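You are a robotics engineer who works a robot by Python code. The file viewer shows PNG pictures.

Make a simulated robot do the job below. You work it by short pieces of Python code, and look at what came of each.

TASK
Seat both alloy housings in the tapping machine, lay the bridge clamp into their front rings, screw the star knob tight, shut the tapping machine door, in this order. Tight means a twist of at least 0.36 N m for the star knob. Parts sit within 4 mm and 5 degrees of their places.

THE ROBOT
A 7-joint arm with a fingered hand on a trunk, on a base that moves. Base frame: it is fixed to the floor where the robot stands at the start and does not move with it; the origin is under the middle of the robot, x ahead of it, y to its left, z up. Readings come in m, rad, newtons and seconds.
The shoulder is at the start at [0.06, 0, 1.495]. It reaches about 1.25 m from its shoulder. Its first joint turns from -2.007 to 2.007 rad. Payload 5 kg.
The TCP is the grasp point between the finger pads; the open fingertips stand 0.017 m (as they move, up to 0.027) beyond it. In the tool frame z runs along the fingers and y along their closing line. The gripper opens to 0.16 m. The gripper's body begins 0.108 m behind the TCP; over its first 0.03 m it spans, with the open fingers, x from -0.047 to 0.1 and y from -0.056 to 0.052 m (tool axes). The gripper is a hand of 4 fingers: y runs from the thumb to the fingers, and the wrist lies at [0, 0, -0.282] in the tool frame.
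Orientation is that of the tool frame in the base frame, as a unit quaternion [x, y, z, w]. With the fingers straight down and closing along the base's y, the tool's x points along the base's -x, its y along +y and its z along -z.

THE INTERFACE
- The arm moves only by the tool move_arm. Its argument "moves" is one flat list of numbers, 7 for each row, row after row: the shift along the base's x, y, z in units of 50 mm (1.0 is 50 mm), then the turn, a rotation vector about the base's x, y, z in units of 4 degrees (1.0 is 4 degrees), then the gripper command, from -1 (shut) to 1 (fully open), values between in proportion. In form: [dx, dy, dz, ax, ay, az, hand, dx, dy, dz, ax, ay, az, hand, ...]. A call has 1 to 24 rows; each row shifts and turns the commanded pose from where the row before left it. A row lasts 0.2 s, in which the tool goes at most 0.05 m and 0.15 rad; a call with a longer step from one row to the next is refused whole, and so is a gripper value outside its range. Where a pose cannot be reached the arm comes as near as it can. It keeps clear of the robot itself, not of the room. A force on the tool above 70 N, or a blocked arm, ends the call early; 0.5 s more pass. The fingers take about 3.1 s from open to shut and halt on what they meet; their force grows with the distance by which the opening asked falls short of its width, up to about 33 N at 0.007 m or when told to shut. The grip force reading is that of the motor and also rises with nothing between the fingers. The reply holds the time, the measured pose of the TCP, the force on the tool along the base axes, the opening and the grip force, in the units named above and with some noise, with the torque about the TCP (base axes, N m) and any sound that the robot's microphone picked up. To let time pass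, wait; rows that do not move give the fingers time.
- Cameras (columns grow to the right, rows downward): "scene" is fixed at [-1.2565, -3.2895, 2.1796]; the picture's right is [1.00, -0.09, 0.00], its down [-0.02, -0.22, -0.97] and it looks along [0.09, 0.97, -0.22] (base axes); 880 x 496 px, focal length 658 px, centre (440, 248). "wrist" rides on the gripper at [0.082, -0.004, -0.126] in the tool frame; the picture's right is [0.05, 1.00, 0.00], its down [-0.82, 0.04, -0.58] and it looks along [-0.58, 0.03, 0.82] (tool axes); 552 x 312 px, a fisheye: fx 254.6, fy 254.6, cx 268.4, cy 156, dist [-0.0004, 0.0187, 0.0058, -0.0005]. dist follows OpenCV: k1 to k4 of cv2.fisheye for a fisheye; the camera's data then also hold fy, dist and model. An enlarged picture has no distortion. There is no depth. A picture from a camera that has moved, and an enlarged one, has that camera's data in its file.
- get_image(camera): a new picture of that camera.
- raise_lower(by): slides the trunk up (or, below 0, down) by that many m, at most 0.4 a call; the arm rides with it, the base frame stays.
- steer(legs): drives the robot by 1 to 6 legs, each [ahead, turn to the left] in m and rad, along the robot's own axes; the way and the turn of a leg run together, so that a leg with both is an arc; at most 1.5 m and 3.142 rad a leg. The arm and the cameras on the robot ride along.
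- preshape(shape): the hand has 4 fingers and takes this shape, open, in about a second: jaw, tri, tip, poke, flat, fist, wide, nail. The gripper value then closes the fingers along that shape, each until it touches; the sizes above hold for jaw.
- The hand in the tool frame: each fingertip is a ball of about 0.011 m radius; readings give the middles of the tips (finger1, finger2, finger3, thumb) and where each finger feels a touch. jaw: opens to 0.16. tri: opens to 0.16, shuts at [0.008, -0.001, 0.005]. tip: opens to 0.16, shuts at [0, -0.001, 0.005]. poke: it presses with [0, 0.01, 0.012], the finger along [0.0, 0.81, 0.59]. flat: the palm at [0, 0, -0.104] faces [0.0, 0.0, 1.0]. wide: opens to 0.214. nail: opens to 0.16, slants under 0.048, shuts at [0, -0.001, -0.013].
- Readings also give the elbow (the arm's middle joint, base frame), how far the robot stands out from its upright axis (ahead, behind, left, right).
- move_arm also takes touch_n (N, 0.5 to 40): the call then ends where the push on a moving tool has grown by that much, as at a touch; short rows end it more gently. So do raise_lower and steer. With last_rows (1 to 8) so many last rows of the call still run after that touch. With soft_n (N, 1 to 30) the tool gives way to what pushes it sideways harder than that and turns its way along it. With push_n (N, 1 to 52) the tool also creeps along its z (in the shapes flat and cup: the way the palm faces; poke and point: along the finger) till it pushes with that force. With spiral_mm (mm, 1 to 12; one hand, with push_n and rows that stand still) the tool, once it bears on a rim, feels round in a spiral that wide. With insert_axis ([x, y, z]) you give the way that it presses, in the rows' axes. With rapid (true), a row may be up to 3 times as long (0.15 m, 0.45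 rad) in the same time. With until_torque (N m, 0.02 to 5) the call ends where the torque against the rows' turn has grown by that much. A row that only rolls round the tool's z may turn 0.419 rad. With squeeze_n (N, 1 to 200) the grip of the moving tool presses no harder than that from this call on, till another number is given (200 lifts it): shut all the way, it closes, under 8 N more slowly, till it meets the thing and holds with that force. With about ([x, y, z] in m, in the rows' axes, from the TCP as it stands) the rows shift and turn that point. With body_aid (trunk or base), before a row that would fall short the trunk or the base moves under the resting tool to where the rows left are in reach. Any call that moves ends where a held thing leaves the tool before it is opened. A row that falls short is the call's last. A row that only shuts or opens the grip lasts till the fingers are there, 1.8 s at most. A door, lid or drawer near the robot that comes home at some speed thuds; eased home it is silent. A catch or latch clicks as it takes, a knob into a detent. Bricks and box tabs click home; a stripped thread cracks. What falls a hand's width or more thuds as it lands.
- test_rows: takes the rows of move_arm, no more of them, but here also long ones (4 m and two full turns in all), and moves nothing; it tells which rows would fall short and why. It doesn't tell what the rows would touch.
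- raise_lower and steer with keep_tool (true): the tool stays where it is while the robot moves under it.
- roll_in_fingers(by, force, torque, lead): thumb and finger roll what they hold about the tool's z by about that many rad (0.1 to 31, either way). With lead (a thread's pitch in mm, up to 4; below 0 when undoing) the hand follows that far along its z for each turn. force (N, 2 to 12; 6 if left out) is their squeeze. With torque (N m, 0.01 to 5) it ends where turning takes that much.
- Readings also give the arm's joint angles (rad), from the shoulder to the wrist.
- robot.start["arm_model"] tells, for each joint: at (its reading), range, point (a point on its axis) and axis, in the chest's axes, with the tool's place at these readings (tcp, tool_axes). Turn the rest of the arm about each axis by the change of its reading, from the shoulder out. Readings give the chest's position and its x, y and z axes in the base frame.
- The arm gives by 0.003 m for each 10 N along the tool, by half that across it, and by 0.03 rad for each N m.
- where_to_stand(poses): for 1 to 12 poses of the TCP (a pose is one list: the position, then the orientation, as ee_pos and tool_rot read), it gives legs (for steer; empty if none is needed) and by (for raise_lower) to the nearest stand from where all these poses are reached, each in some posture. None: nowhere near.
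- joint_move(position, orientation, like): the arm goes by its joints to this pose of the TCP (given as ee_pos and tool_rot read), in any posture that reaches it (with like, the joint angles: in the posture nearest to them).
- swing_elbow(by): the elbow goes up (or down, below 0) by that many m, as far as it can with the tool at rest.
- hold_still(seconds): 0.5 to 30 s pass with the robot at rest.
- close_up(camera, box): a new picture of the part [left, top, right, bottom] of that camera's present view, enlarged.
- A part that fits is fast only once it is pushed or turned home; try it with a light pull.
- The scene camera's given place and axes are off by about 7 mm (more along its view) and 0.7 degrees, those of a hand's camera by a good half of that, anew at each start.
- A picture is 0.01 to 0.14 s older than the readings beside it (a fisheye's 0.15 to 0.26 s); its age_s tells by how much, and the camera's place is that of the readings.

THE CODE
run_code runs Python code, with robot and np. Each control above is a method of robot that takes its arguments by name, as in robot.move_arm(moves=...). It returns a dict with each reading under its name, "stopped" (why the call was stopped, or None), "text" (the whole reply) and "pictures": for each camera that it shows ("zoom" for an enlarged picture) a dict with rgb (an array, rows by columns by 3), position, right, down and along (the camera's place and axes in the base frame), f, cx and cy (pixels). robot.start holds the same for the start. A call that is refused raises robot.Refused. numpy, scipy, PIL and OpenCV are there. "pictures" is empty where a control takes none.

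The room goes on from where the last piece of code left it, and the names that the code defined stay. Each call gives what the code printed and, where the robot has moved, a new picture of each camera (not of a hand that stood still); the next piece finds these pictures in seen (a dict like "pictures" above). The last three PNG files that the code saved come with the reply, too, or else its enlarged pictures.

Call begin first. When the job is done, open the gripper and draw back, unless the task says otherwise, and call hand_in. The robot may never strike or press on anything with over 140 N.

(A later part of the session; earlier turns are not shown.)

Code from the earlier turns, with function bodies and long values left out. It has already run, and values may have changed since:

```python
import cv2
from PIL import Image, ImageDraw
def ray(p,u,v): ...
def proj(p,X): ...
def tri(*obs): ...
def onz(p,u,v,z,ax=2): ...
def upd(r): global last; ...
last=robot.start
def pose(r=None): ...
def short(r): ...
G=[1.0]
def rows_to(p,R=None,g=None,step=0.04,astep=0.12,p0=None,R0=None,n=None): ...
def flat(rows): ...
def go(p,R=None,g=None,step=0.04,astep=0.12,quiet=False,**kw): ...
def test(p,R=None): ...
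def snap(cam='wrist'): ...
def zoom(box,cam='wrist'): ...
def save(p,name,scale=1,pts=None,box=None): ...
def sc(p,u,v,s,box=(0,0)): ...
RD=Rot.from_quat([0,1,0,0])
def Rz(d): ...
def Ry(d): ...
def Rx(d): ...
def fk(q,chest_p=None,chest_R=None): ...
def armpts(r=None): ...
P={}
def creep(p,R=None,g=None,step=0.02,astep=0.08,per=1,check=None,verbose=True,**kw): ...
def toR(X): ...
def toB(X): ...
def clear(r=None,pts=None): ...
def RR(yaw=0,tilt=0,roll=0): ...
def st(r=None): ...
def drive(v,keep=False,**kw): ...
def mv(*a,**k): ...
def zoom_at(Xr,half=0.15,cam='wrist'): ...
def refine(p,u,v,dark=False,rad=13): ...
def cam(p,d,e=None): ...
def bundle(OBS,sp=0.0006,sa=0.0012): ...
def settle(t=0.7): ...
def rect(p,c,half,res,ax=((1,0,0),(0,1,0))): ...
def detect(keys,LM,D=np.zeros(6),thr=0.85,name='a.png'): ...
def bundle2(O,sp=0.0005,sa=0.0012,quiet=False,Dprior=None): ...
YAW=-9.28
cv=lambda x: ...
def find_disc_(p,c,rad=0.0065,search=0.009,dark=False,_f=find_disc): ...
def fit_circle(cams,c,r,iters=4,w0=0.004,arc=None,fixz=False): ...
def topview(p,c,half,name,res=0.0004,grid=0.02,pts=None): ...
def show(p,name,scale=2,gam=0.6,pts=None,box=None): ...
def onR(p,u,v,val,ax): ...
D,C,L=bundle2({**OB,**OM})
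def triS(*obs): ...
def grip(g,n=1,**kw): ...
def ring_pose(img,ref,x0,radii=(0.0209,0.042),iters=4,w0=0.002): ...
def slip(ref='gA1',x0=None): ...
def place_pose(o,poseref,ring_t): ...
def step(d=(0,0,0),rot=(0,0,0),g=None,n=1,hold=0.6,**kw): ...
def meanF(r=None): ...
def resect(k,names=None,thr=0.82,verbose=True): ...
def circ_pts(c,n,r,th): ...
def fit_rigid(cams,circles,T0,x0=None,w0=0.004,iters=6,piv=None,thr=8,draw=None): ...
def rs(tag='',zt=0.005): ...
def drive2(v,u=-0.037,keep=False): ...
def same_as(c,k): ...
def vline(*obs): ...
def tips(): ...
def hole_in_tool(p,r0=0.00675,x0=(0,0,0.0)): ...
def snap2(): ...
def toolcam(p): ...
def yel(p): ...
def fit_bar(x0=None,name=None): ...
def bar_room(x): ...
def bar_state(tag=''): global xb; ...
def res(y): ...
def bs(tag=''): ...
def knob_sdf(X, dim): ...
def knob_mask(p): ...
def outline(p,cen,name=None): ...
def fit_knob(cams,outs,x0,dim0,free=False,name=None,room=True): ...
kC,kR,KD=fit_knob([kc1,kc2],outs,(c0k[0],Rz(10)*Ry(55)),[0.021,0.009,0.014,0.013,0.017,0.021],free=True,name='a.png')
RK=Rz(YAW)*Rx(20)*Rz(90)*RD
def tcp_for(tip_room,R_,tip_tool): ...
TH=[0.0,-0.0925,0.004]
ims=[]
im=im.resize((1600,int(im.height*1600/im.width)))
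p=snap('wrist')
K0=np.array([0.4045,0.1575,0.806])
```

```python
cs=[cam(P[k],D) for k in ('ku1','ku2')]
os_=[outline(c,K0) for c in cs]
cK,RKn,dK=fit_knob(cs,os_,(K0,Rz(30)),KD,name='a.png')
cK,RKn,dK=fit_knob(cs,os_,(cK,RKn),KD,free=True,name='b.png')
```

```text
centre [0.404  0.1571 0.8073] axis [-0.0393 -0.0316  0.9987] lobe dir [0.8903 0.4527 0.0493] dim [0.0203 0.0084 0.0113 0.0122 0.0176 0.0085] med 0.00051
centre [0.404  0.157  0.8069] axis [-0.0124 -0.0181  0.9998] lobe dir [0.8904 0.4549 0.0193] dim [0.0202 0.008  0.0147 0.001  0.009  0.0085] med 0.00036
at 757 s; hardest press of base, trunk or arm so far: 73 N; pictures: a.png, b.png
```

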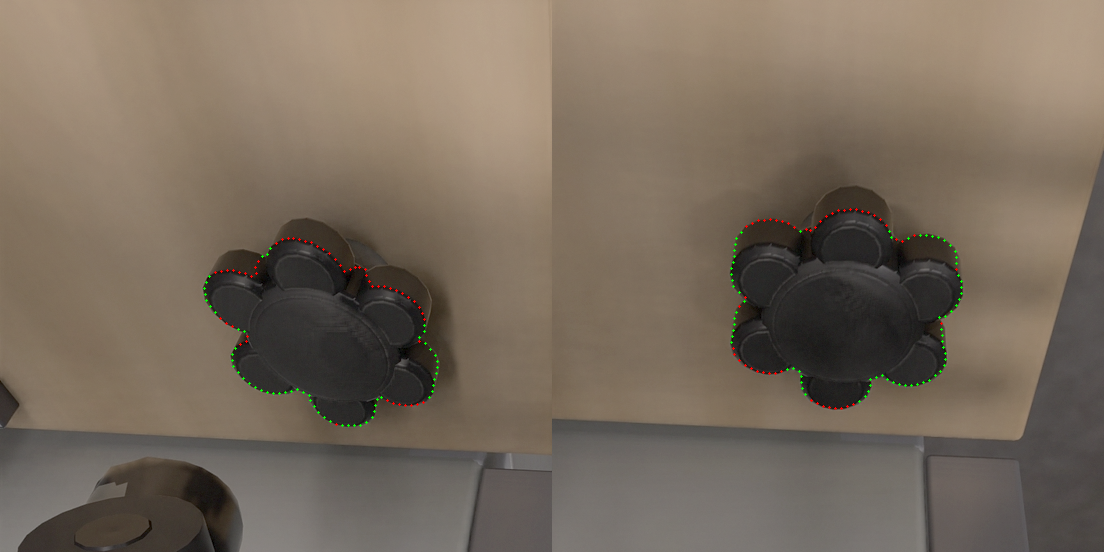

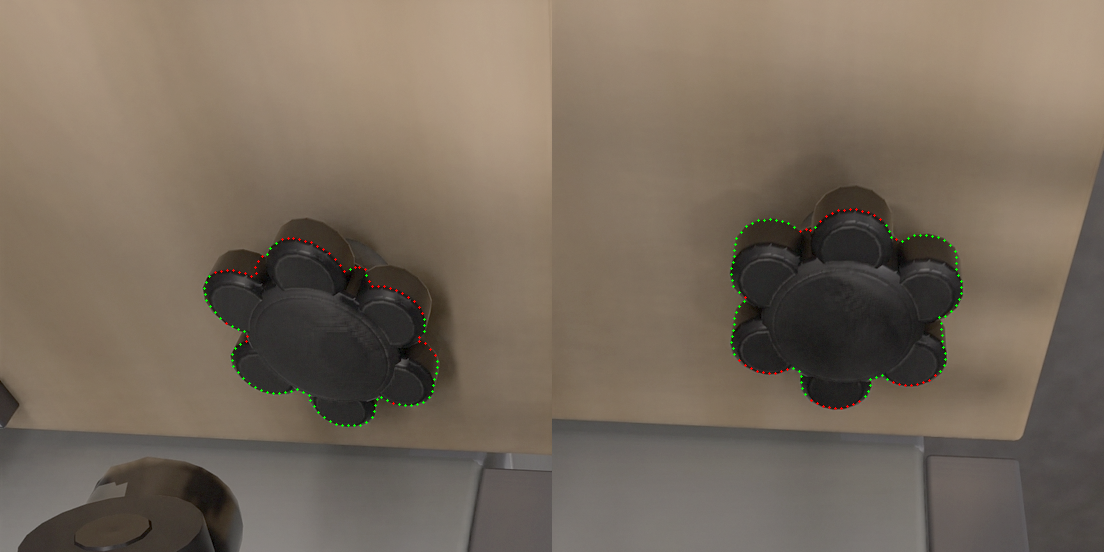

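```python
RK2=Rz(YAW)*Rx(15)*Rz(87)*RD
KC=np.array([0.404,0.157,0.805])
r=mv([0.404,0.125,0.905],RK2,minc=0.0)
r=upd(robot.preshape(shape='tip')); G[0]=1.0; st(r); print(r['fingertips'])
r=grip(-0.05,2); settle(); print(tips())
```

```text
t=757.9 room=[0.4036 0.1271 0.905 ] ypr=[ 87.2 -15.3   0.6] F=[-1.6  0.6 -0.9] M=[-0.01 -0.01 -0.04] open=0.1599 gf=0.1 q=[0.916, 0.754, 0.227, 1.829, 0.077, 0.379, -2.356] elb=[ 0.25  -0.196  1.536] base=[-0.034 -0.491],90.1 sh=1.2027 clr=(0.035, 'wrist', 'railR') stop=None
t=758.8 room=[0.4039 0.127  0.9051] ypr=[ 87.2 -15.3   0.6] F=[-0.6 -0.3  0.3] M=[-0.06 -0.01 -0.02] open=0.16 gf=0.1 q=[0.915, 0.754, 0.225, 1.829, 0.077, 0.379, -2.356] elb=[ 0.251 -0.196  1.54 ] base=[-0.034 -0.491],90.1 sh=1.2028 clr=(0.036, 'wrist', 'railR') stop=None
[[0.0296, 0.121, -0.0119], [-0.0001, 0.0911, 0.0062], [-0.0298, 0.1225, -0.013], [0.0001, -0.0919, 0.0037]]
t=761.3 room=[0.4039 0.1269 0.9051] ypr=[ 87.2 -15.3   0.6] F=[0.6 0.2 0.4] M=[0.01 0.02 0.02] open=0.0755 gf=0.0 q=[0.915, 0.754, 0.225, 1.829, 0.077, 0.379, -2.356] elb=[ 0.251 -0.196  1.54 ] base=[-0.034 -0.491],90.1 sh=1.2027 clr=(0.036, 'wrist', 'railR') stop=None
   > mean force: [-0.05, -0.03, -0.04]
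[[0.0299, 0.1238, -0.0145], [0.0003, 0.048, 0.006], [-0.0299, 0.1246, -0.0148], [-0.0008, -0.052, 0.0043]]
[[0.2788 0.0999 0.9125]
 [0.356  0.1304 0.8997]
 [0.2808 0.1574 0.9286]
 [0.4559 0.1264 0.9006]]
at 762 s; hardest press of base, trunk or arm so far: 73 N; pictures: scene, wrist
```

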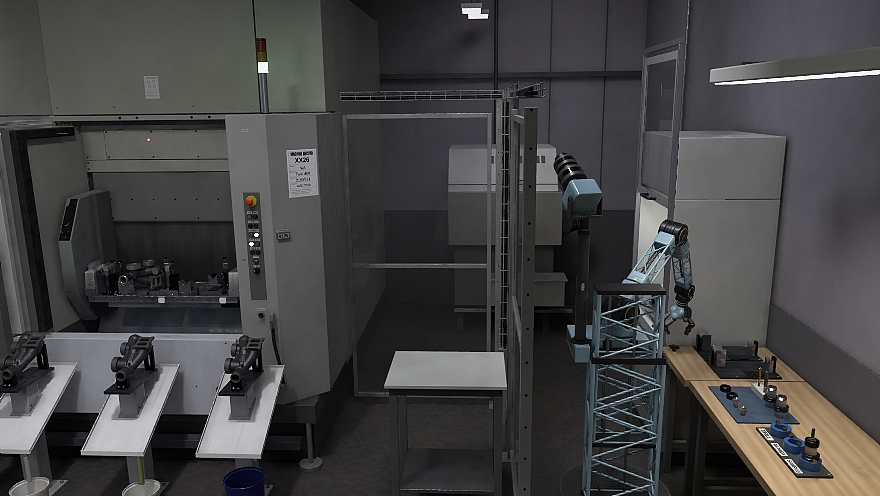

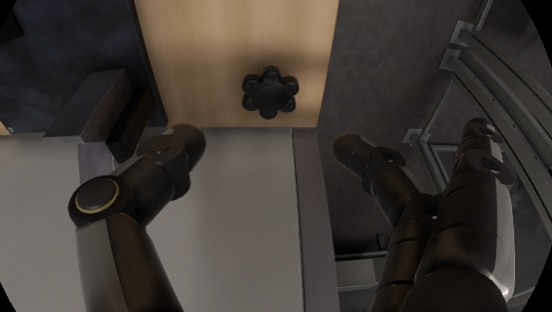

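```python
c=cam(P['ku2'],D)
def onz(c,px,z):
    o,d=ray(c,*px); t=(z-o[2])/d[2]; return toR(o+t*d)
print([onz(c,k,0.781).round(4) for k in [(0,419),(372,436),(470,438),(551,150)]])
TT=np.array([-0.0002,-0.002,0.005])
r=mv(tcp_for(KC+[0,-0.008,0.03],RK2,TT),RK2,step=0.012,touch_n=3,minc=0.0); settle()
p=snap(); show(cam(p,D),'a.png',2,0.6,pts=np.vstack([tips(),KC]))
P['ku3']=zoom_at(KC,0.06); show(cam(P['ku3'],D),'b.png',1,0.6,pts=KC[None])
print(tips())
```

```text
[array([0.4906, 0.2248, 0.781 ]), array([0.3763, 0.2249, 0.781 ]), array([0.3458, 0.2238, 0.781 ]), array([0.3459, 0.1291, 0.781 ])]
t=765.9 room=[0.4011 0.1453 0.8393] ypr=[ 86.6 -15.3   0.9] F=[-0.1 -0.1  1. ] M=[ 0.02 -0.02 -0.03] open=0.0755 gf=0.0 q=[0.874, 0.876, 0.209, 1.772, 0.058, 0.311, -2.323] elb=[ 0.268 -0.162  1.488] base=[-0.034 -0.491],90.1 sh=1.2028 clr=(0.014, 'wrist', 'railR') stop=None
[[0.2758 0.1195 0.8473]
 [0.3532 0.1493 0.8342]
 [0.2784 0.1771 0.8634]
 [0.4531 0.1444 0.8347]]
at 767 s; hardest press of base, trunk or arm so far: 73 N; pictures: scene, wrist, a.png, b.png
```

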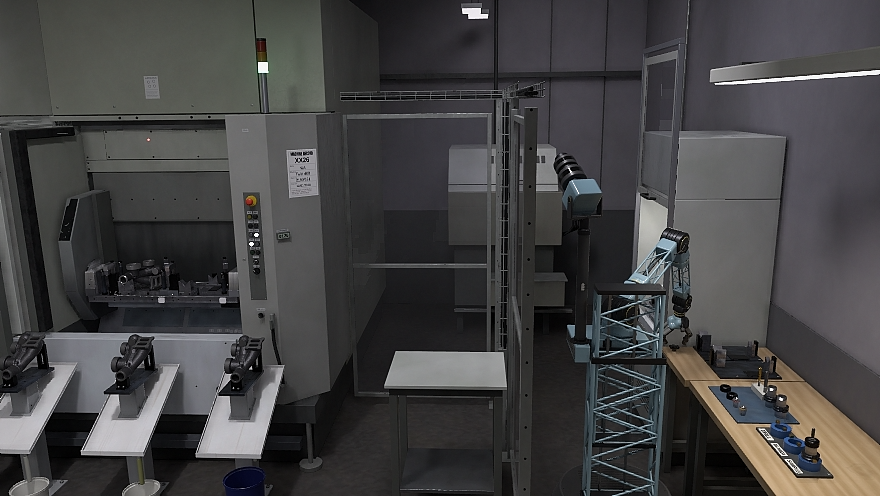

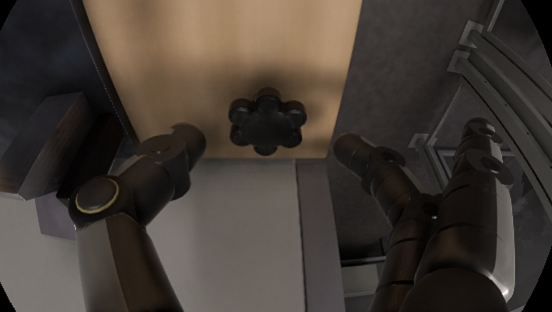

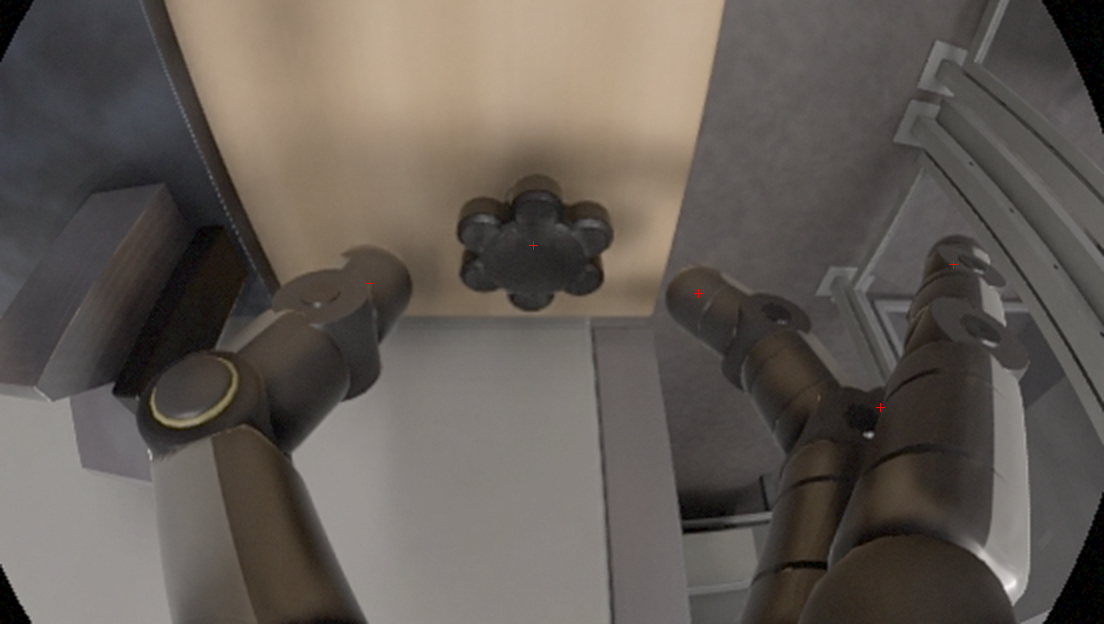

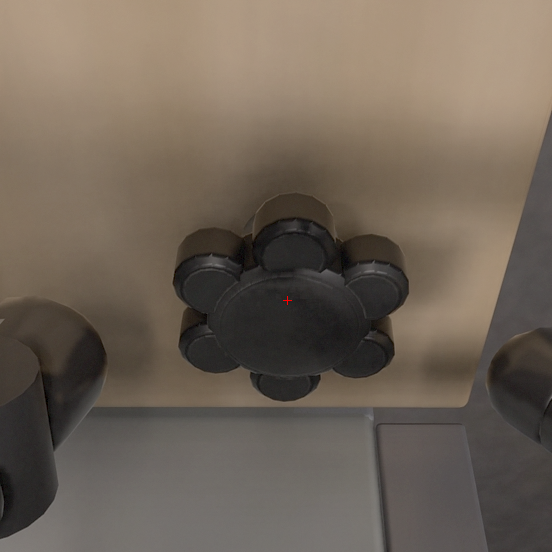

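```python
r=mv(tcp_for(KC,RK2,TT),RK2,step=0.008,touch_n=3,minc=-0.005); settle()
print(tips())
r=grip(-0.3,2); settle(0.5); print(tips())
P['ku4']=zoom_at(KC,0.06); show(cam(P['ku4'],D),'b.png',1,0.6,pts=np.vstack([tips(),KC]))
z=zoom([660,330,695,362],'scene'); show(z,'a.png',1,0.7)
```

```text
t=768.8 room=[0.403  0.1555 0.8109] ypr=[ 86.8 -14.6   0.6] F=[0.1 0.7 0.3] M=[ 0.   -0.02 -0.01] open=0.0755 gf=0.1 q=[0.853, 0.934, 0.197, 1.73, 0.047, 0.298, -2.309] elb=[ 0.277 -0.144  1.467] base=[-0.034 -0.491],90.1 sh=1.2028 clr=(0.003, 'wrist', 'railR') stop=None
[[0.2777 0.1296 0.819 ]
 [0.3551 0.1593 0.8058]
 [0.2802 0.1874 0.8344]
 [0.455  0.1546 0.8067]]
t=771.0 room=[0.403  0.1555 0.8113] ypr=[ 86.8 -14.6   0.6] F=[-0.5 -0.3 -0.4] M=[-0.    0.01  0.01] open=0.0555 gf=0.1 q=[0.853, 0.934, 0.197, 1.731, 0.047, 0.298, -2.309] elb=[ 0.277 -0.144  1.467] base=[-0.034 -0.491],90.1 sh=1.2028 clr=(0.003, 'wrist', 'railR') stop=None
   > mean force: [-0.13, 0.09, 0.13]
[[0.0302, 0.123, -0.0137], [-0.0006, 0.0376, 0.0061], [-0.0299, 0.1246, -0.0148], [-0.0004, -0.0405, 0.0037]]
[[0.2785 0.1294 0.8181]
 [0.3655 0.1596 0.8059]
 [0.2809 0.1881 0.8343]
 [0.4435 0.1546 0.8073]]
at 772 s; hardest press of base, trunk or arm so far: 73 N; pictures: scene, wrist, b.png, a.png
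```

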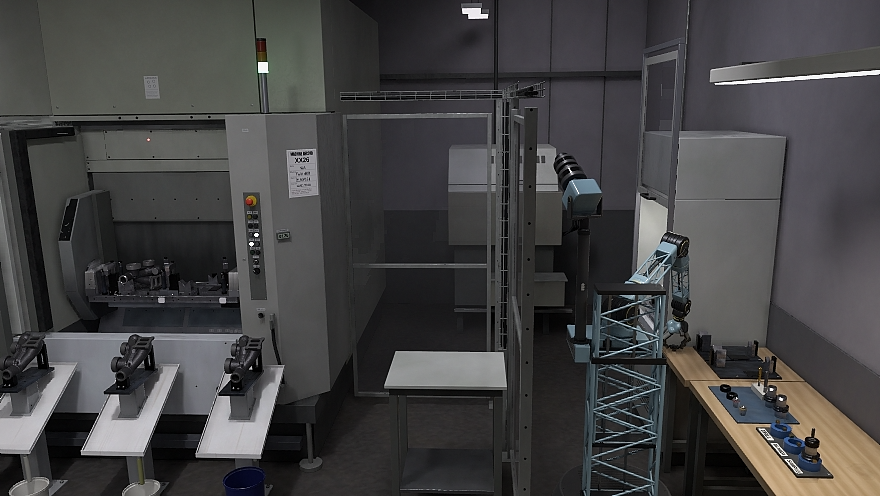

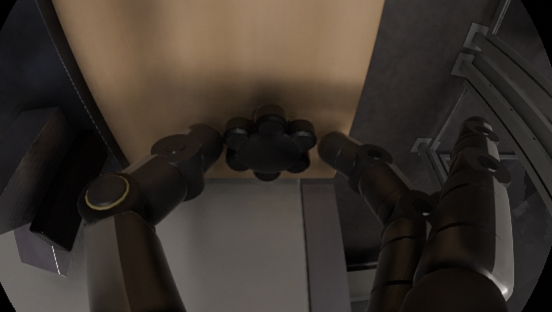

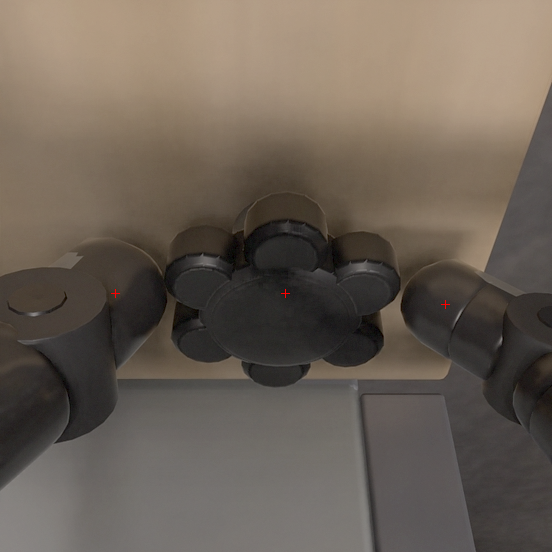

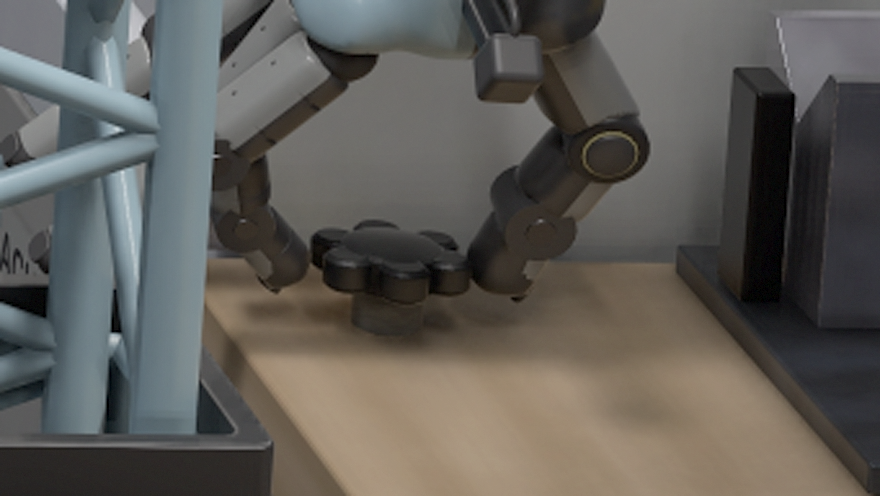

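```python
r=grip(-1,1,squeeze_n=7); settle(0.6); st(); print(tips())
P['ku5']=zoom_at(KC,0.06); show(cam(P['ku5'],D),'b.png',1,0.6,pts=np.vstack([tips(),KC]))
z=zoom([660,330,695,362],'scene'); show(z,'a.png',1,0.7)
```

```text
t=772.9 room=[0.4029 0.1555 0.811 ] ypr=[ 86.8 -14.6   0.6] F=[-0.1  0.1 -0.3] M=[-0.06  0.01 -0.01] open=0.0452 gf=6.6 q=[0.852, 0.934, 0.197, 1.731, 0.047, 0.298, -2.309] elb=[ 0.277 -0.144  1.467] base=[-0.034 -0.491],90.1 sh=1.2027 clr=(0.003, 'wrist', 'railR') stop=None
   > mean force: [0.14, 0.17, 0.0]
   > touch: [-, [0.0035, 0.0244, 0.0059], -, [0.0046, -0.0256, 0.0028]]
[[0.0296, 0.1083, -0.002], [-0.0002, 0.0306, 0.0063], [-0.0301, 0.1132, -0.005], [0.0003, -0.0349, 0.0037]]
t=773.5 room=[0.403  0.1555 0.8111] ypr=[ 86.8 -14.6   0.6] F=[-0.1  0.4  0. ] M=[ 0.01  0.01 -0.01] open=0.0453 gf=6.9 q=[0.853, 0.934, 0.197, 1.73, 0.047, 0.298, -2.309] elb=[ 0.277 -0.144  1.467] base=[-0.034 -0.491],90.1 sh=1.2027 clr=(0.003, 'wrist', 'railR') stop=None
   > mean force: [-0.12, 0.3, 0.01]
   > touch: [-, [0.0026, 0.0235, 0.0051], -, [0.0047, -0.0264, 0.0025]]
[[0.2949 0.1318 0.806 ]
 [0.3725 0.159  0.8054]
 [0.3016 0.1904 0.8187]
 [0.4378 0.1543 0.8071]]
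at 773 s; hardest press of base, trunk or arm so far: 73 N; pictures: scene, wrist, b.png, a.png
```

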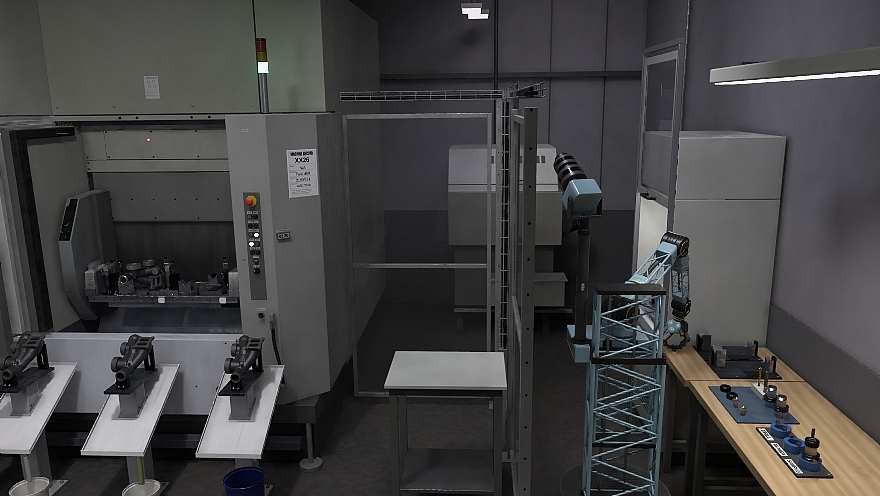

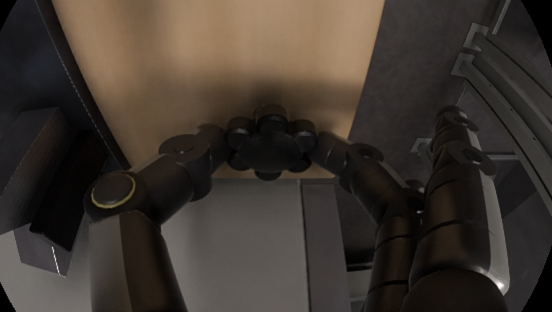

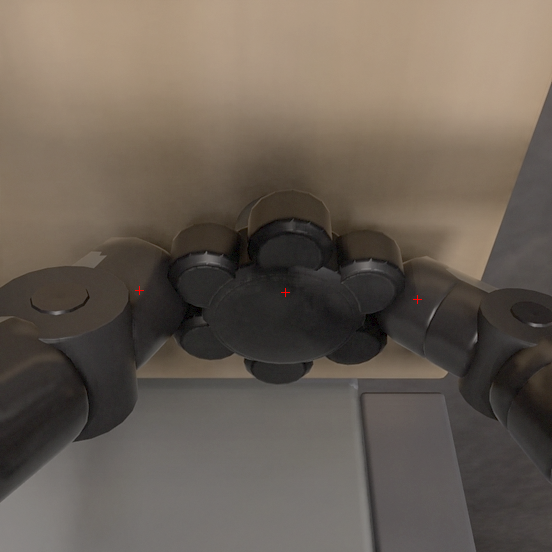

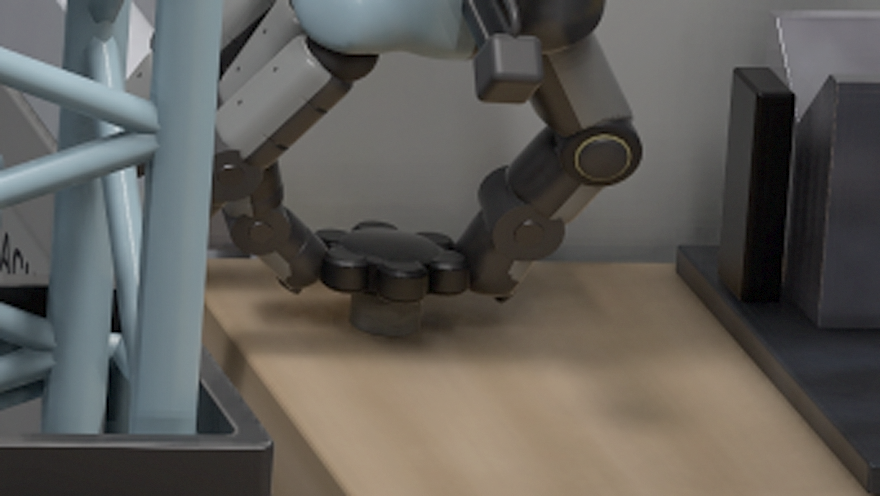

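```python
p0=toR(pose()[0])
r=mv(p0+[0,-0.003,0.015],RK2,step=0.005,minc=-0.005); settle(0.5); print(meanF())
r=mv(p0+[0.015,-0.12,0.015],RK2,step=0.015,minc=-0.005); settle(0.5); print(meanF())
r=mv(p0+[0.015,-0.12,0.004],RK2,step=0.004,minc=-0.005); settle(0.5); print(meanF())
for i in range(6):
    r=step((0,0,-0.001),hold=0.6); f=meanF(); print(toR(pose()[0]),f)
    if f[2]>0.2: break
z=zoom([662,335,700,372],'scene'); show(z,'a.png',1,0.7)
```

```text
t=775.1 room=[0.4022 0.1527 0.8268] ypr=[ 87.3 -14.6   0.6] F=[-0.   0.2 -0.8] M=[ 0.   -0.02  0.02] open=0.0447 gf=7.4 q=[0.862, 0.906, 0.204, 1.744, 0.04, 0.312, -2.311] elb=[ 0.274 -0.155  1.478] base=[-0.034 -0.491],90.1 sh=1.2028 clr=(0.006, 'wrist', 'railR') stop=None
   > touch: [-, [0.0035, 0.0237, 0.0048], -, [0.005, -0.0257, 0.0027]]
[ 0.0129 -0.079  -0.54  ]
t=778.8 room=[0.4166 0.0365 0.826 ] ypr=[ 86.8 -15.2   1.1] F=[ 0.2  0.5 -1.3] M=[ 0.04 -0.   -0.01] open=0.0445 gf=6.8 q=[1.093, 0.848, 0.29, 1.946, -0.019, 0.208, -2.412] elb=[ 0.309 -0.237  1.502] base=[-0.034 -0.491],90.1 sh=1.2027 clr=(0.093, 'wrist', 'bench') stop=None
   > touch: [-, [0.0039, 0.0235, 0.0051], -, [0.005, -0.0261, 0.0028]]
[ 0.57    0.3566 -0.33  ]
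t=780.6 room=[0.4199 0.0344 0.8147] ypr=[ 86.7 -15.    0.8] F=[-0.  -0.4 -0.8] M=[ 0.01 -0.01  0.  ] open=0.0445 gf=7.2 q=[1.087, 0.866, 0.281, 1.941, -0.028, 0.188, -2.412] elb=[ 0.317 -0.23   1.495] base=[-0.034 -0.491],90.1 sh=1.2027 clr=(0.082, 'wrist', 'bench') stop=None
   > touch: [-, [0.0031, 0.0242, 0.0058], -, [0.0044, -0.0258, 0.0031]]
[ 0.1437 -0.321  -0.47  ]
[0.4204 0.0341 0.8149] [-0.0445 -0.0377 -0.52  ]
[0.419  0.0345 0.8129] [-0.0858 -0.0951 -0.18  ]
[0.4184 0.0352 0.8125] [ 0.0375 -0.1053 -0.62  ]
[0.4195 0.034  0.8115] [-0.1627  0.0038 -0.62  ]
[0.418  0.0348 0.8112] [ 0.254  -0.2523  0.51  ]
at 787 s; hardest press of base, trunk or arm so far: 73 N; pictures: scene, wrist, a.png
```

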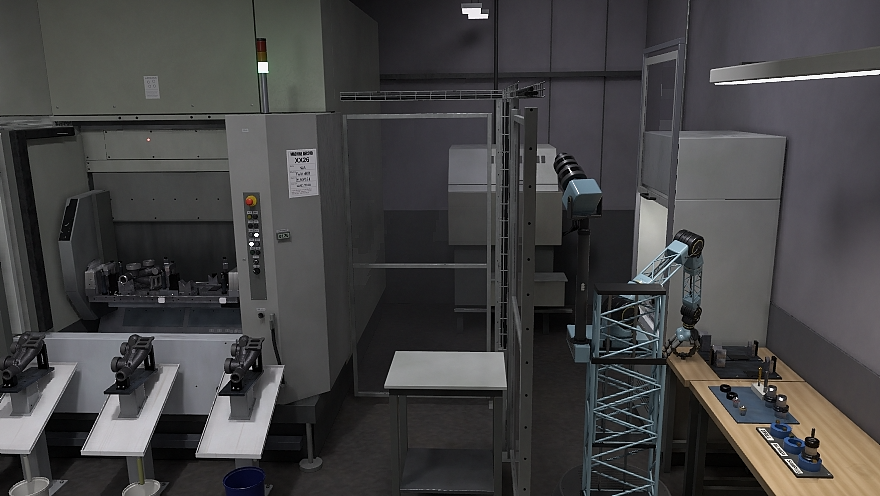

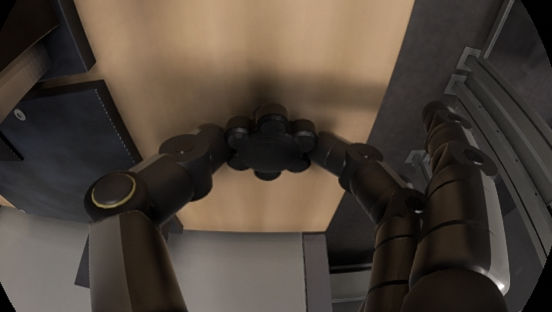

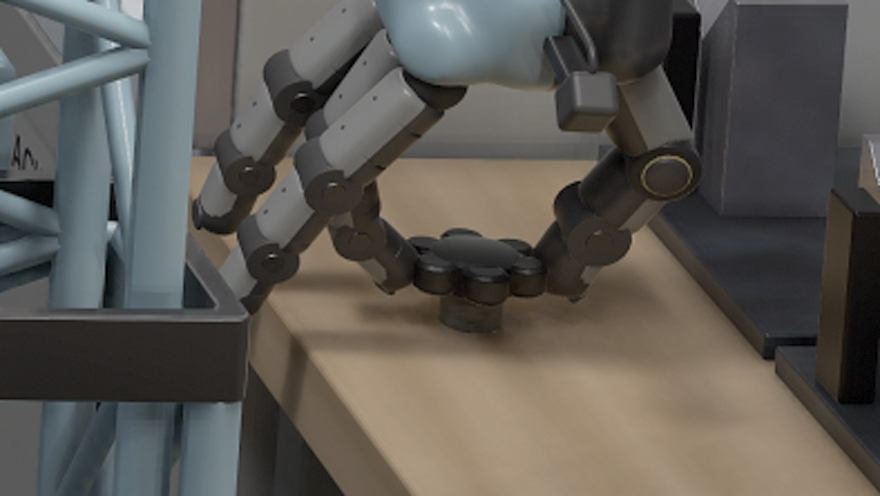

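```python
p1=toR(pose()[0]); R1=pose()[1]
KC=p1+toR(R1.apply([0,-0.002,0.005])); print(KC)
r=grip(-0.35,2); r=grip(-0.05,1); settle(0.5)
r=mv(p1+[0,-0.008,0.04],RK2,step=0.008,minc=0.0)
R87=RR(87,0,0)
r=mv([KC[0],KC[1],0.87],R87,step=0.015,minc=0.0)
r=upd(robot.preshape(shape='jaw')); G[0]=1.0
r=grip(-0.05,2); settle(); st()
P['kv1']=zoom_at(KC,0.06); show(cam(P['kv1'],D),'b.png',1,0.6,pts=KC[None])
```

```text
[0.42   0.0359 0.8063]
t=788.4 room=[0.4182 0.0349 0.8108] ypr=[ 86.7 -15.    0.8] F=[ 0.1 -0.4 -0.7] M=[-0.01  0.01 -0.01] open=0.0506 gf=0.1 q=[1.086, 0.874, 0.279, 1.939, -0.03, 0.183, -2.41] elb=[ 0.316 -0.229  1.491] base=[-0.034 -0.491],90.1 sh=1.2027 clr=(0.078, 'wrist', 'bench') stop=None
   > mean force: [-0.23, -0.01, 0.43]
[[0.0297, 0.1231, -0.0124], [-0.0001, 0.0354, 0.006], [-0.031, 0.1228, -0.0141], [-0.0006, -0.0386, 0.0045]]
t=789.3 room=[0.4182 0.0349 0.8108] ypr=[ 86.7 -15.    0.8] F=[0.8 0.4 0. ] M=[0.01 0.01 0.03] open=0.0749 gf=0.0 q=[1.086, 0.874, 0.279, 1.939, -0.03, 0.183, -2.41] elb=[ 0.32  -0.229  1.488] base=[-0.034 -0.491],90.1 sh=1.2027 clr=(0.078, 'wrist', 'bench') stop=None
   > mean force: [-0.05, 0.15, -0.14]
[[0.0303, 0.125, -0.0147], [-0.0003, 0.0482, 0.0062], [-0.0304, 0.1249, -0.0151], [0.0, -0.0499, 0.004]]
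t=791.7 room=[0.4173 0.0269 0.8501] ypr=[ 87.2 -15.1   0.6] F=[ 1.   0.6 -0.2] M=[0.   0.   0.02] open=0.0756 gf=0.0 q=[1.11, 0.796, 0.295, 1.974, -0.005, 0.229, -2.438] elb=[ 0.3   -0.248  1.522] base=[-0.034 -0.491],90.1 sh=1.2034 clr=(0.118, 'wrist', 'bench') stop=None
t=792.8 room=[0.4225 0.0346 0.8707] ypr=[86.9 -0.   0.4] F=[ 0.5 -0.2  0.2] M=[ 0.03  0.02 -0.02] open=0.0756 gf=0.0 q=[0.826, 0.787, 0.059, 1.817, -0.07, 0.543, -2.241] elb=[ 0.241 -0.17   1.527] base=[-0.034 -0.491],90.1 sh=1.2038 clr=(0.093, 'wrist', 'railR') stop=None
t=796.5 room=[0.4225 0.0347 0.8705] ypr=[86.9  0.   0.3] F=[-0.6  0.5  0.3] M=[-0.04 -0.04 -0.04] open=0.0767 gf=0.1 q=[0.824, 0.787, 0.058, 1.817, -0.072, 0.543, -2.241] elb=[ 0.241 -0.17   1.527] base=[-0.034 -0.491],90.1 sh=1.202 clr=(0.093, 'wrist', 'railR') stop=None
   > mean force: [0.06, -0.03, -0.01]
[[0.0299, 0.048, 0.0068], [-0.0003, 0.0475, 0.0056], [-0.0302, 0.0476, 0.0074], [-0.0006, -0.052, 0.0038]]
t=797.2 room=[0.4225 0.0348 0.8705] ypr=[86.9  0.   0.3] F=[-0.3  0.7  0. ] M=[ 0.   -0.01 -0.02] open=0.0764 gf=0.0 q=[0.824, 0.787, 0.058, 1.817, -0.072, 0.543, -2.241] elb=[ 0.241 -0.17   1.527] base=[-0.034 -0.491],90.1 sh=1.202 clr=(0.093, 'wrist', 'railR') stop=None
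   > mean force: [-0.05, -0.15, -0.01]
at 797 s; hardest press of base, trunk or arm so far: 73 N; pictures: scene, wrist, b.png
```

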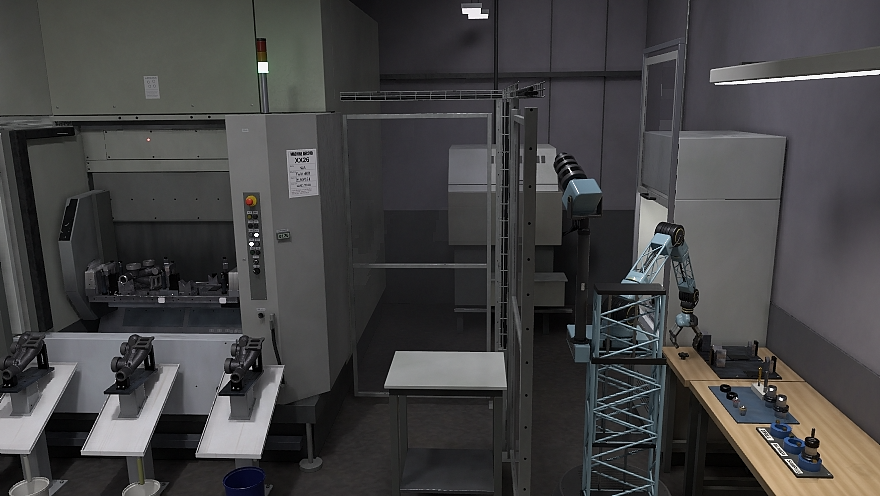

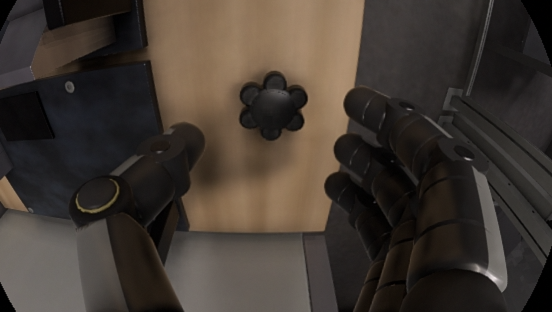

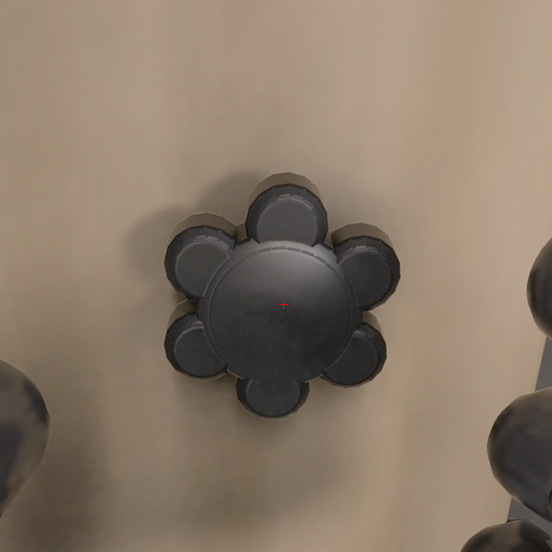

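```python
def outline2(p,cen,rel=0.55):
    a=cv2.GaussianBlur(p['rgb'],(0,0),0.8).astype(float); v=a.mean(2)
    u,w=proj(p,toB(cen))[0]; k=p['f']/np.linalg.norm(toB(cen)-p['position'])
    from scipy.ndimage import map_coordinates, gaussian_filter1d
    out=[]
    lv=np.log(v+5)
    for ang in np.radians(np.arange(0,360,2.5)):
        rr=np.arange(0.012*k,0.04*k,0.5)
        xs=u+rr*np.cos(ang); ys=w+rr*np.sin(ang)
        s=map_coordinates(lv,[ys,xs],order=1,mode='nearest'); g=gaussian_filter1d(s,2,order=1)
        # outermost strong rising edge
        th=max(0.025,0.45*g.max()); idx=[i for i in range(1,len(g)-1) if g[i]>th and g[i]>=g[i-1] and g[i]>=g[i+1]]
        if idx: i=idx[-1]; out.append((xs[i],ys[i]))
    return np.array(out)
r=mv([KC[0]+0.025,KC[1]+0.0,0.85],R87,step=0.015,minc=0.0); settle()
P['kv2']=zoom_at(KC,0.06)
r=mv([KC[0]-0.002,KC[1]+0.0,0.838],R87,step=0.015,minc=0.0); settle()
P['kv3']=zoom_at(KC,0.06)
cs=[cam(P[k],D) for k in ('kv1','kv2','kv3')]
os_=[outline2(c,KC) for c in cs]
cK,RKn,dK=fit_knob(cs,os_,(KC,Rz(27)),KD,free=True,name='a.png')
```

```text
t=798.3 room=[0.4441 0.0349 0.849 ] ypr=[86.9 -0.1 -0.1] F=[-0.2  0.7 -0.3] M=[0.03 0.01 0.01] open=0.0764 gf=0.0 q=[0.826, 0.838, 0.031, 1.768, -0.047, 0.534, -2.281] elb=[ 0.252 -0.159  1.507] base=[-0.034 -0.491],90.1 sh=1.2017 clr=(0.099, 'wrist', 'railR') stop=None
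t=799.9 room=[0.4172 0.0379 0.839 ] ypr=[86.9 -0.  -0.2] F=[-0.2  0.1 -0.2] M=[-0.03 -0.02 -0.03] open=0.0764 gf=0.1 q=[0.792, 0.834, 0.028, 1.817, -0.051, 0.489, -2.246] elb=[ 0.243 -0.152  1.504] base=[-0.034 -0.491],90.1 sh=1.2017 clr=(0.09, 'wrist', 'railR') stop=None
centre [0.42   0.0383 0.8036] axis [-0.0013  0.0223  0.9998] lobe dir [ 0.8954  0.4451 -0.0088] dim [ 0.0202  0.0088  0.0126 -0.0052  0.022   0.0085] med 0.00038
at 801 s; hardest press of base, trunk or arm so far: 73 N; pictures: scene, wrist, a.png
```

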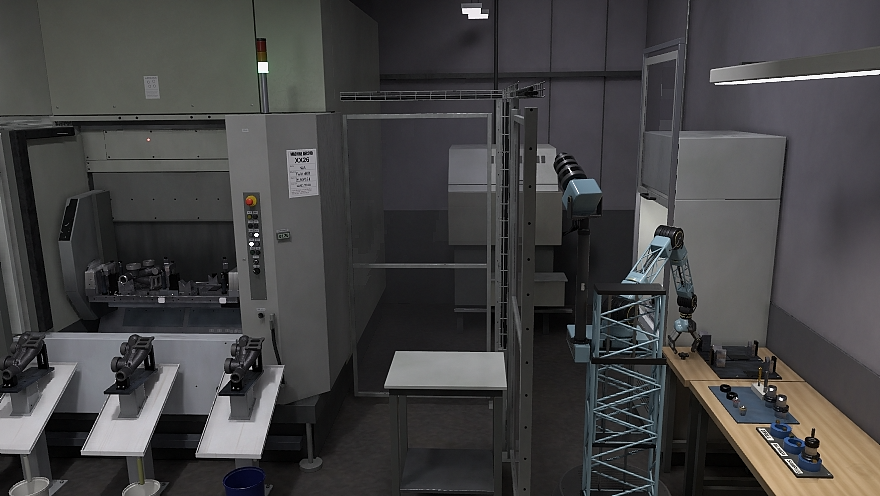

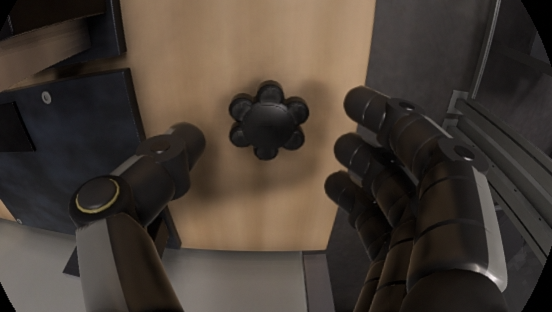

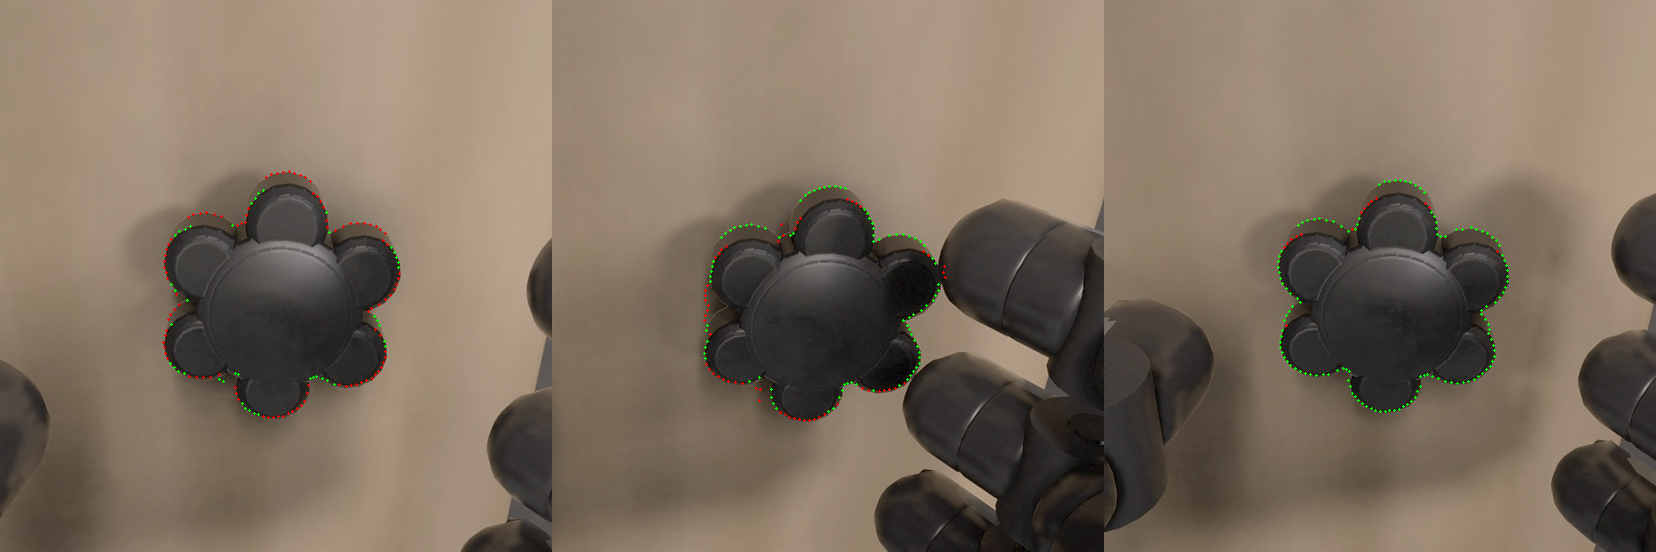

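```python
cK1,RK1,_=fit_knob(cs[2:],os_[2:],(cK,RKn),np.array([0.0202,0.0086,0.0126,0.012,0.0176,0.0085]))
KC=np.array([0.420,0.0372,0.805]); R86=RR(86.5,0,0)
TT=np.array([-0.0002,-0.0018,0.0052])
tgt=tcp_for(KC,R86,TT)
r=mv(tgt,R86,step=0.007,touch_n=3,minc=0.0); settle()
for i in range(2):
    e=tgt-toR(pose()[0])
    if np.abs(e).max()>0.0008: step(e*0.8); print(toR(pose()[0]),tgt)
r=grip(-0.3,2); settle(0.5); print(tips())
P['kv4']=zoom_at(KC,0.06); show(cam(P['kv4'],D),'b.png',1,0.6,pts=np.vstack([tips(),KC]))
```

```text
centre [0.4197 0.0376 0.8045] axis [-0.0022  0.0075  1.    ] lobe dir [ 0.8955  0.445  -0.0014] dim [0.0202 0.0086 0.0126 0.012  0.0176 0.0085] med 8e-05
t=802.7 room=[0.4175 0.0372 0.809 ] ypr=[86.4  0.1  0.5] F=[0.2 0.2 0. ] M=[-0.01 -0.    0.04] open=0.0764 gf=0.1 q=[0.801, 0.887, 0.035, 1.798, -0.052, 0.463, -2.241] elb=[ 0.26  -0.144  1.484] base=[-0.034 -0.491],90.1 sh=1.2017 clr=(0.079, 'wrist', 'bench') stop=None
[0.4184 0.0368 0.8105] [0.4182 0.0371 0.8102]
t=806.0 room=[0.4184 0.0368 0.8105] ypr=[86.4  0.   0.3] F=[-0.2 -0.3  0. ] M=[ 0.02 -0.02  0.03] open=0.0556 gf=0.2 q=[0.801, 0.885, 0.035, 1.798, -0.052, 0.464, -2.241] elb=[ 0.257 -0.142  1.486] base=[-0.034 -0.491],90.1 sh=1.2017 clr=(0.081, 'wrist', 'bench') stop=None
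   > mean force: [-0.11, -0.13, 0.05]
[[0.0306, 0.0386, 0.006], [0.0002, 0.039, 0.0063], [-0.0286, 0.0391, 0.0058], [0.0008, -0.0401, 0.0036]]
[[0.378  0.0087 0.8047]
 [0.3795 0.039  0.8044]
 [0.3812 0.0678 0.8049]
 [0.4584 0.0334 0.8067]]
at 807 s; hardest press of base, trunk or arm so far: 73 N; pictures: scene, wrist, b.png
```

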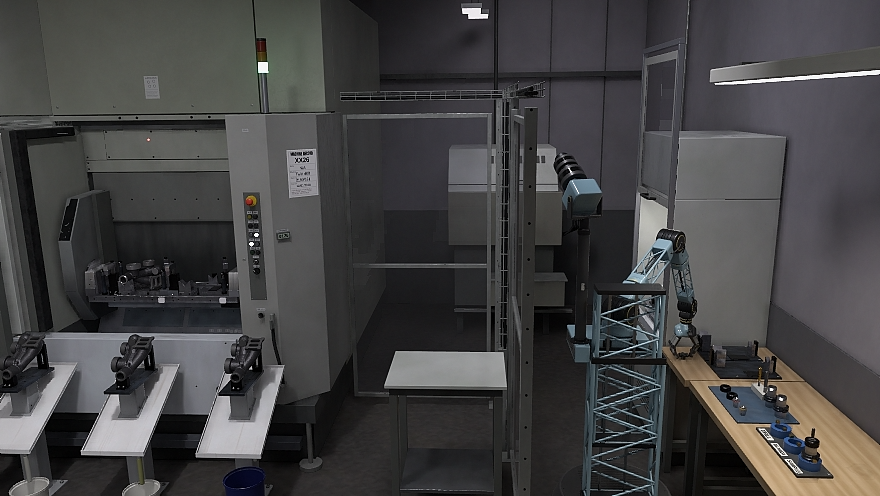

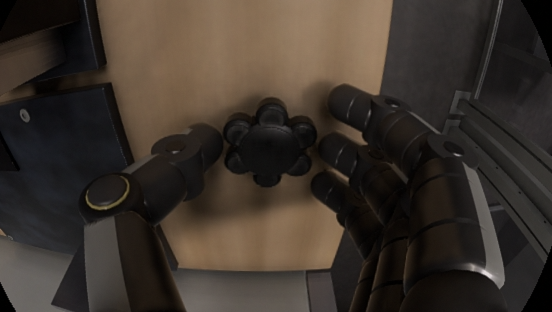

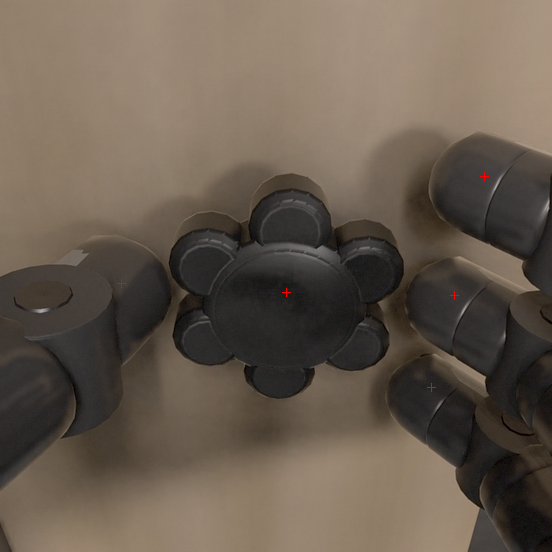

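```python
r=grip(-1,1,squeeze_n=12); settle(1.0); st(); print(last['fingertips'])
P['kv5']=zoom_at(KC,0.06); show(cam(P['kv5'],D),'b.png',1,0.6,pts=np.vstack([tips(),KC]))
z=zoom([662,335,700,372],'scene'); show(z,'a.png',1,0.7)
```

```text
t=807.7 room=[0.4184 0.0368 0.8105] ypr=[86.3 -0.   0.4] F=[-0.3  0.6  0.2] M=[-0.02 -0.    0.04] open=0.0408 gf=0.0 q=[0.801, 0.885, 0.035, 1.798, -0.052, 0.464, -2.241] elb=[ 0.257 -0.142  1.486] base=[-0.034 -0.491],90.1 sh=1.2017 clr=(0.081, 'wrist', 'bench') stop=None
   > mean force: [0.51, -0.05, 0.03]
[[0.0301, 0.0255, 0.0053], [0.0, 0.0336, 0.0068], [-0.0293, 0.0245, 0.0061], [-0.0003, -0.0358, 0.0042]]
t=808.7 room=[0.4183 0.0368 0.8107] ypr=[86.3 -0.   0.4] F=[-0.6 -0.1  0.5] M=[-0.    0.03  0.  ] open=0.0324 gf=9.3 q=[0.801, 0.885, 0.035, 1.798, -0.052, 0.464, -2.241] elb=[ 0.255 -0.143  1.486] base=[-0.034 -0.491],90.1 sh=1.2017 clr=(0.081, 'wrist', 'bench') stop=None
   > mean force: [-0.38, -0.08, 0.43]
   > touch: [[0.0255, 0.0054, 0.0069], -, [-0.0246, 0.0047, 0.007], [0.0, -0.0286, 0.0038]]
[[0.03, 0.0134, 0.006], [0.0002, 0.034, 0.0072], [-0.0307, 0.0133, 0.0071], [-0.0004, -0.0378, 0.0039]]
at 809 s; hardest press of base, trunk or arm so far: 73 N; pictures: scene, wrist, b.png, a.png
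```

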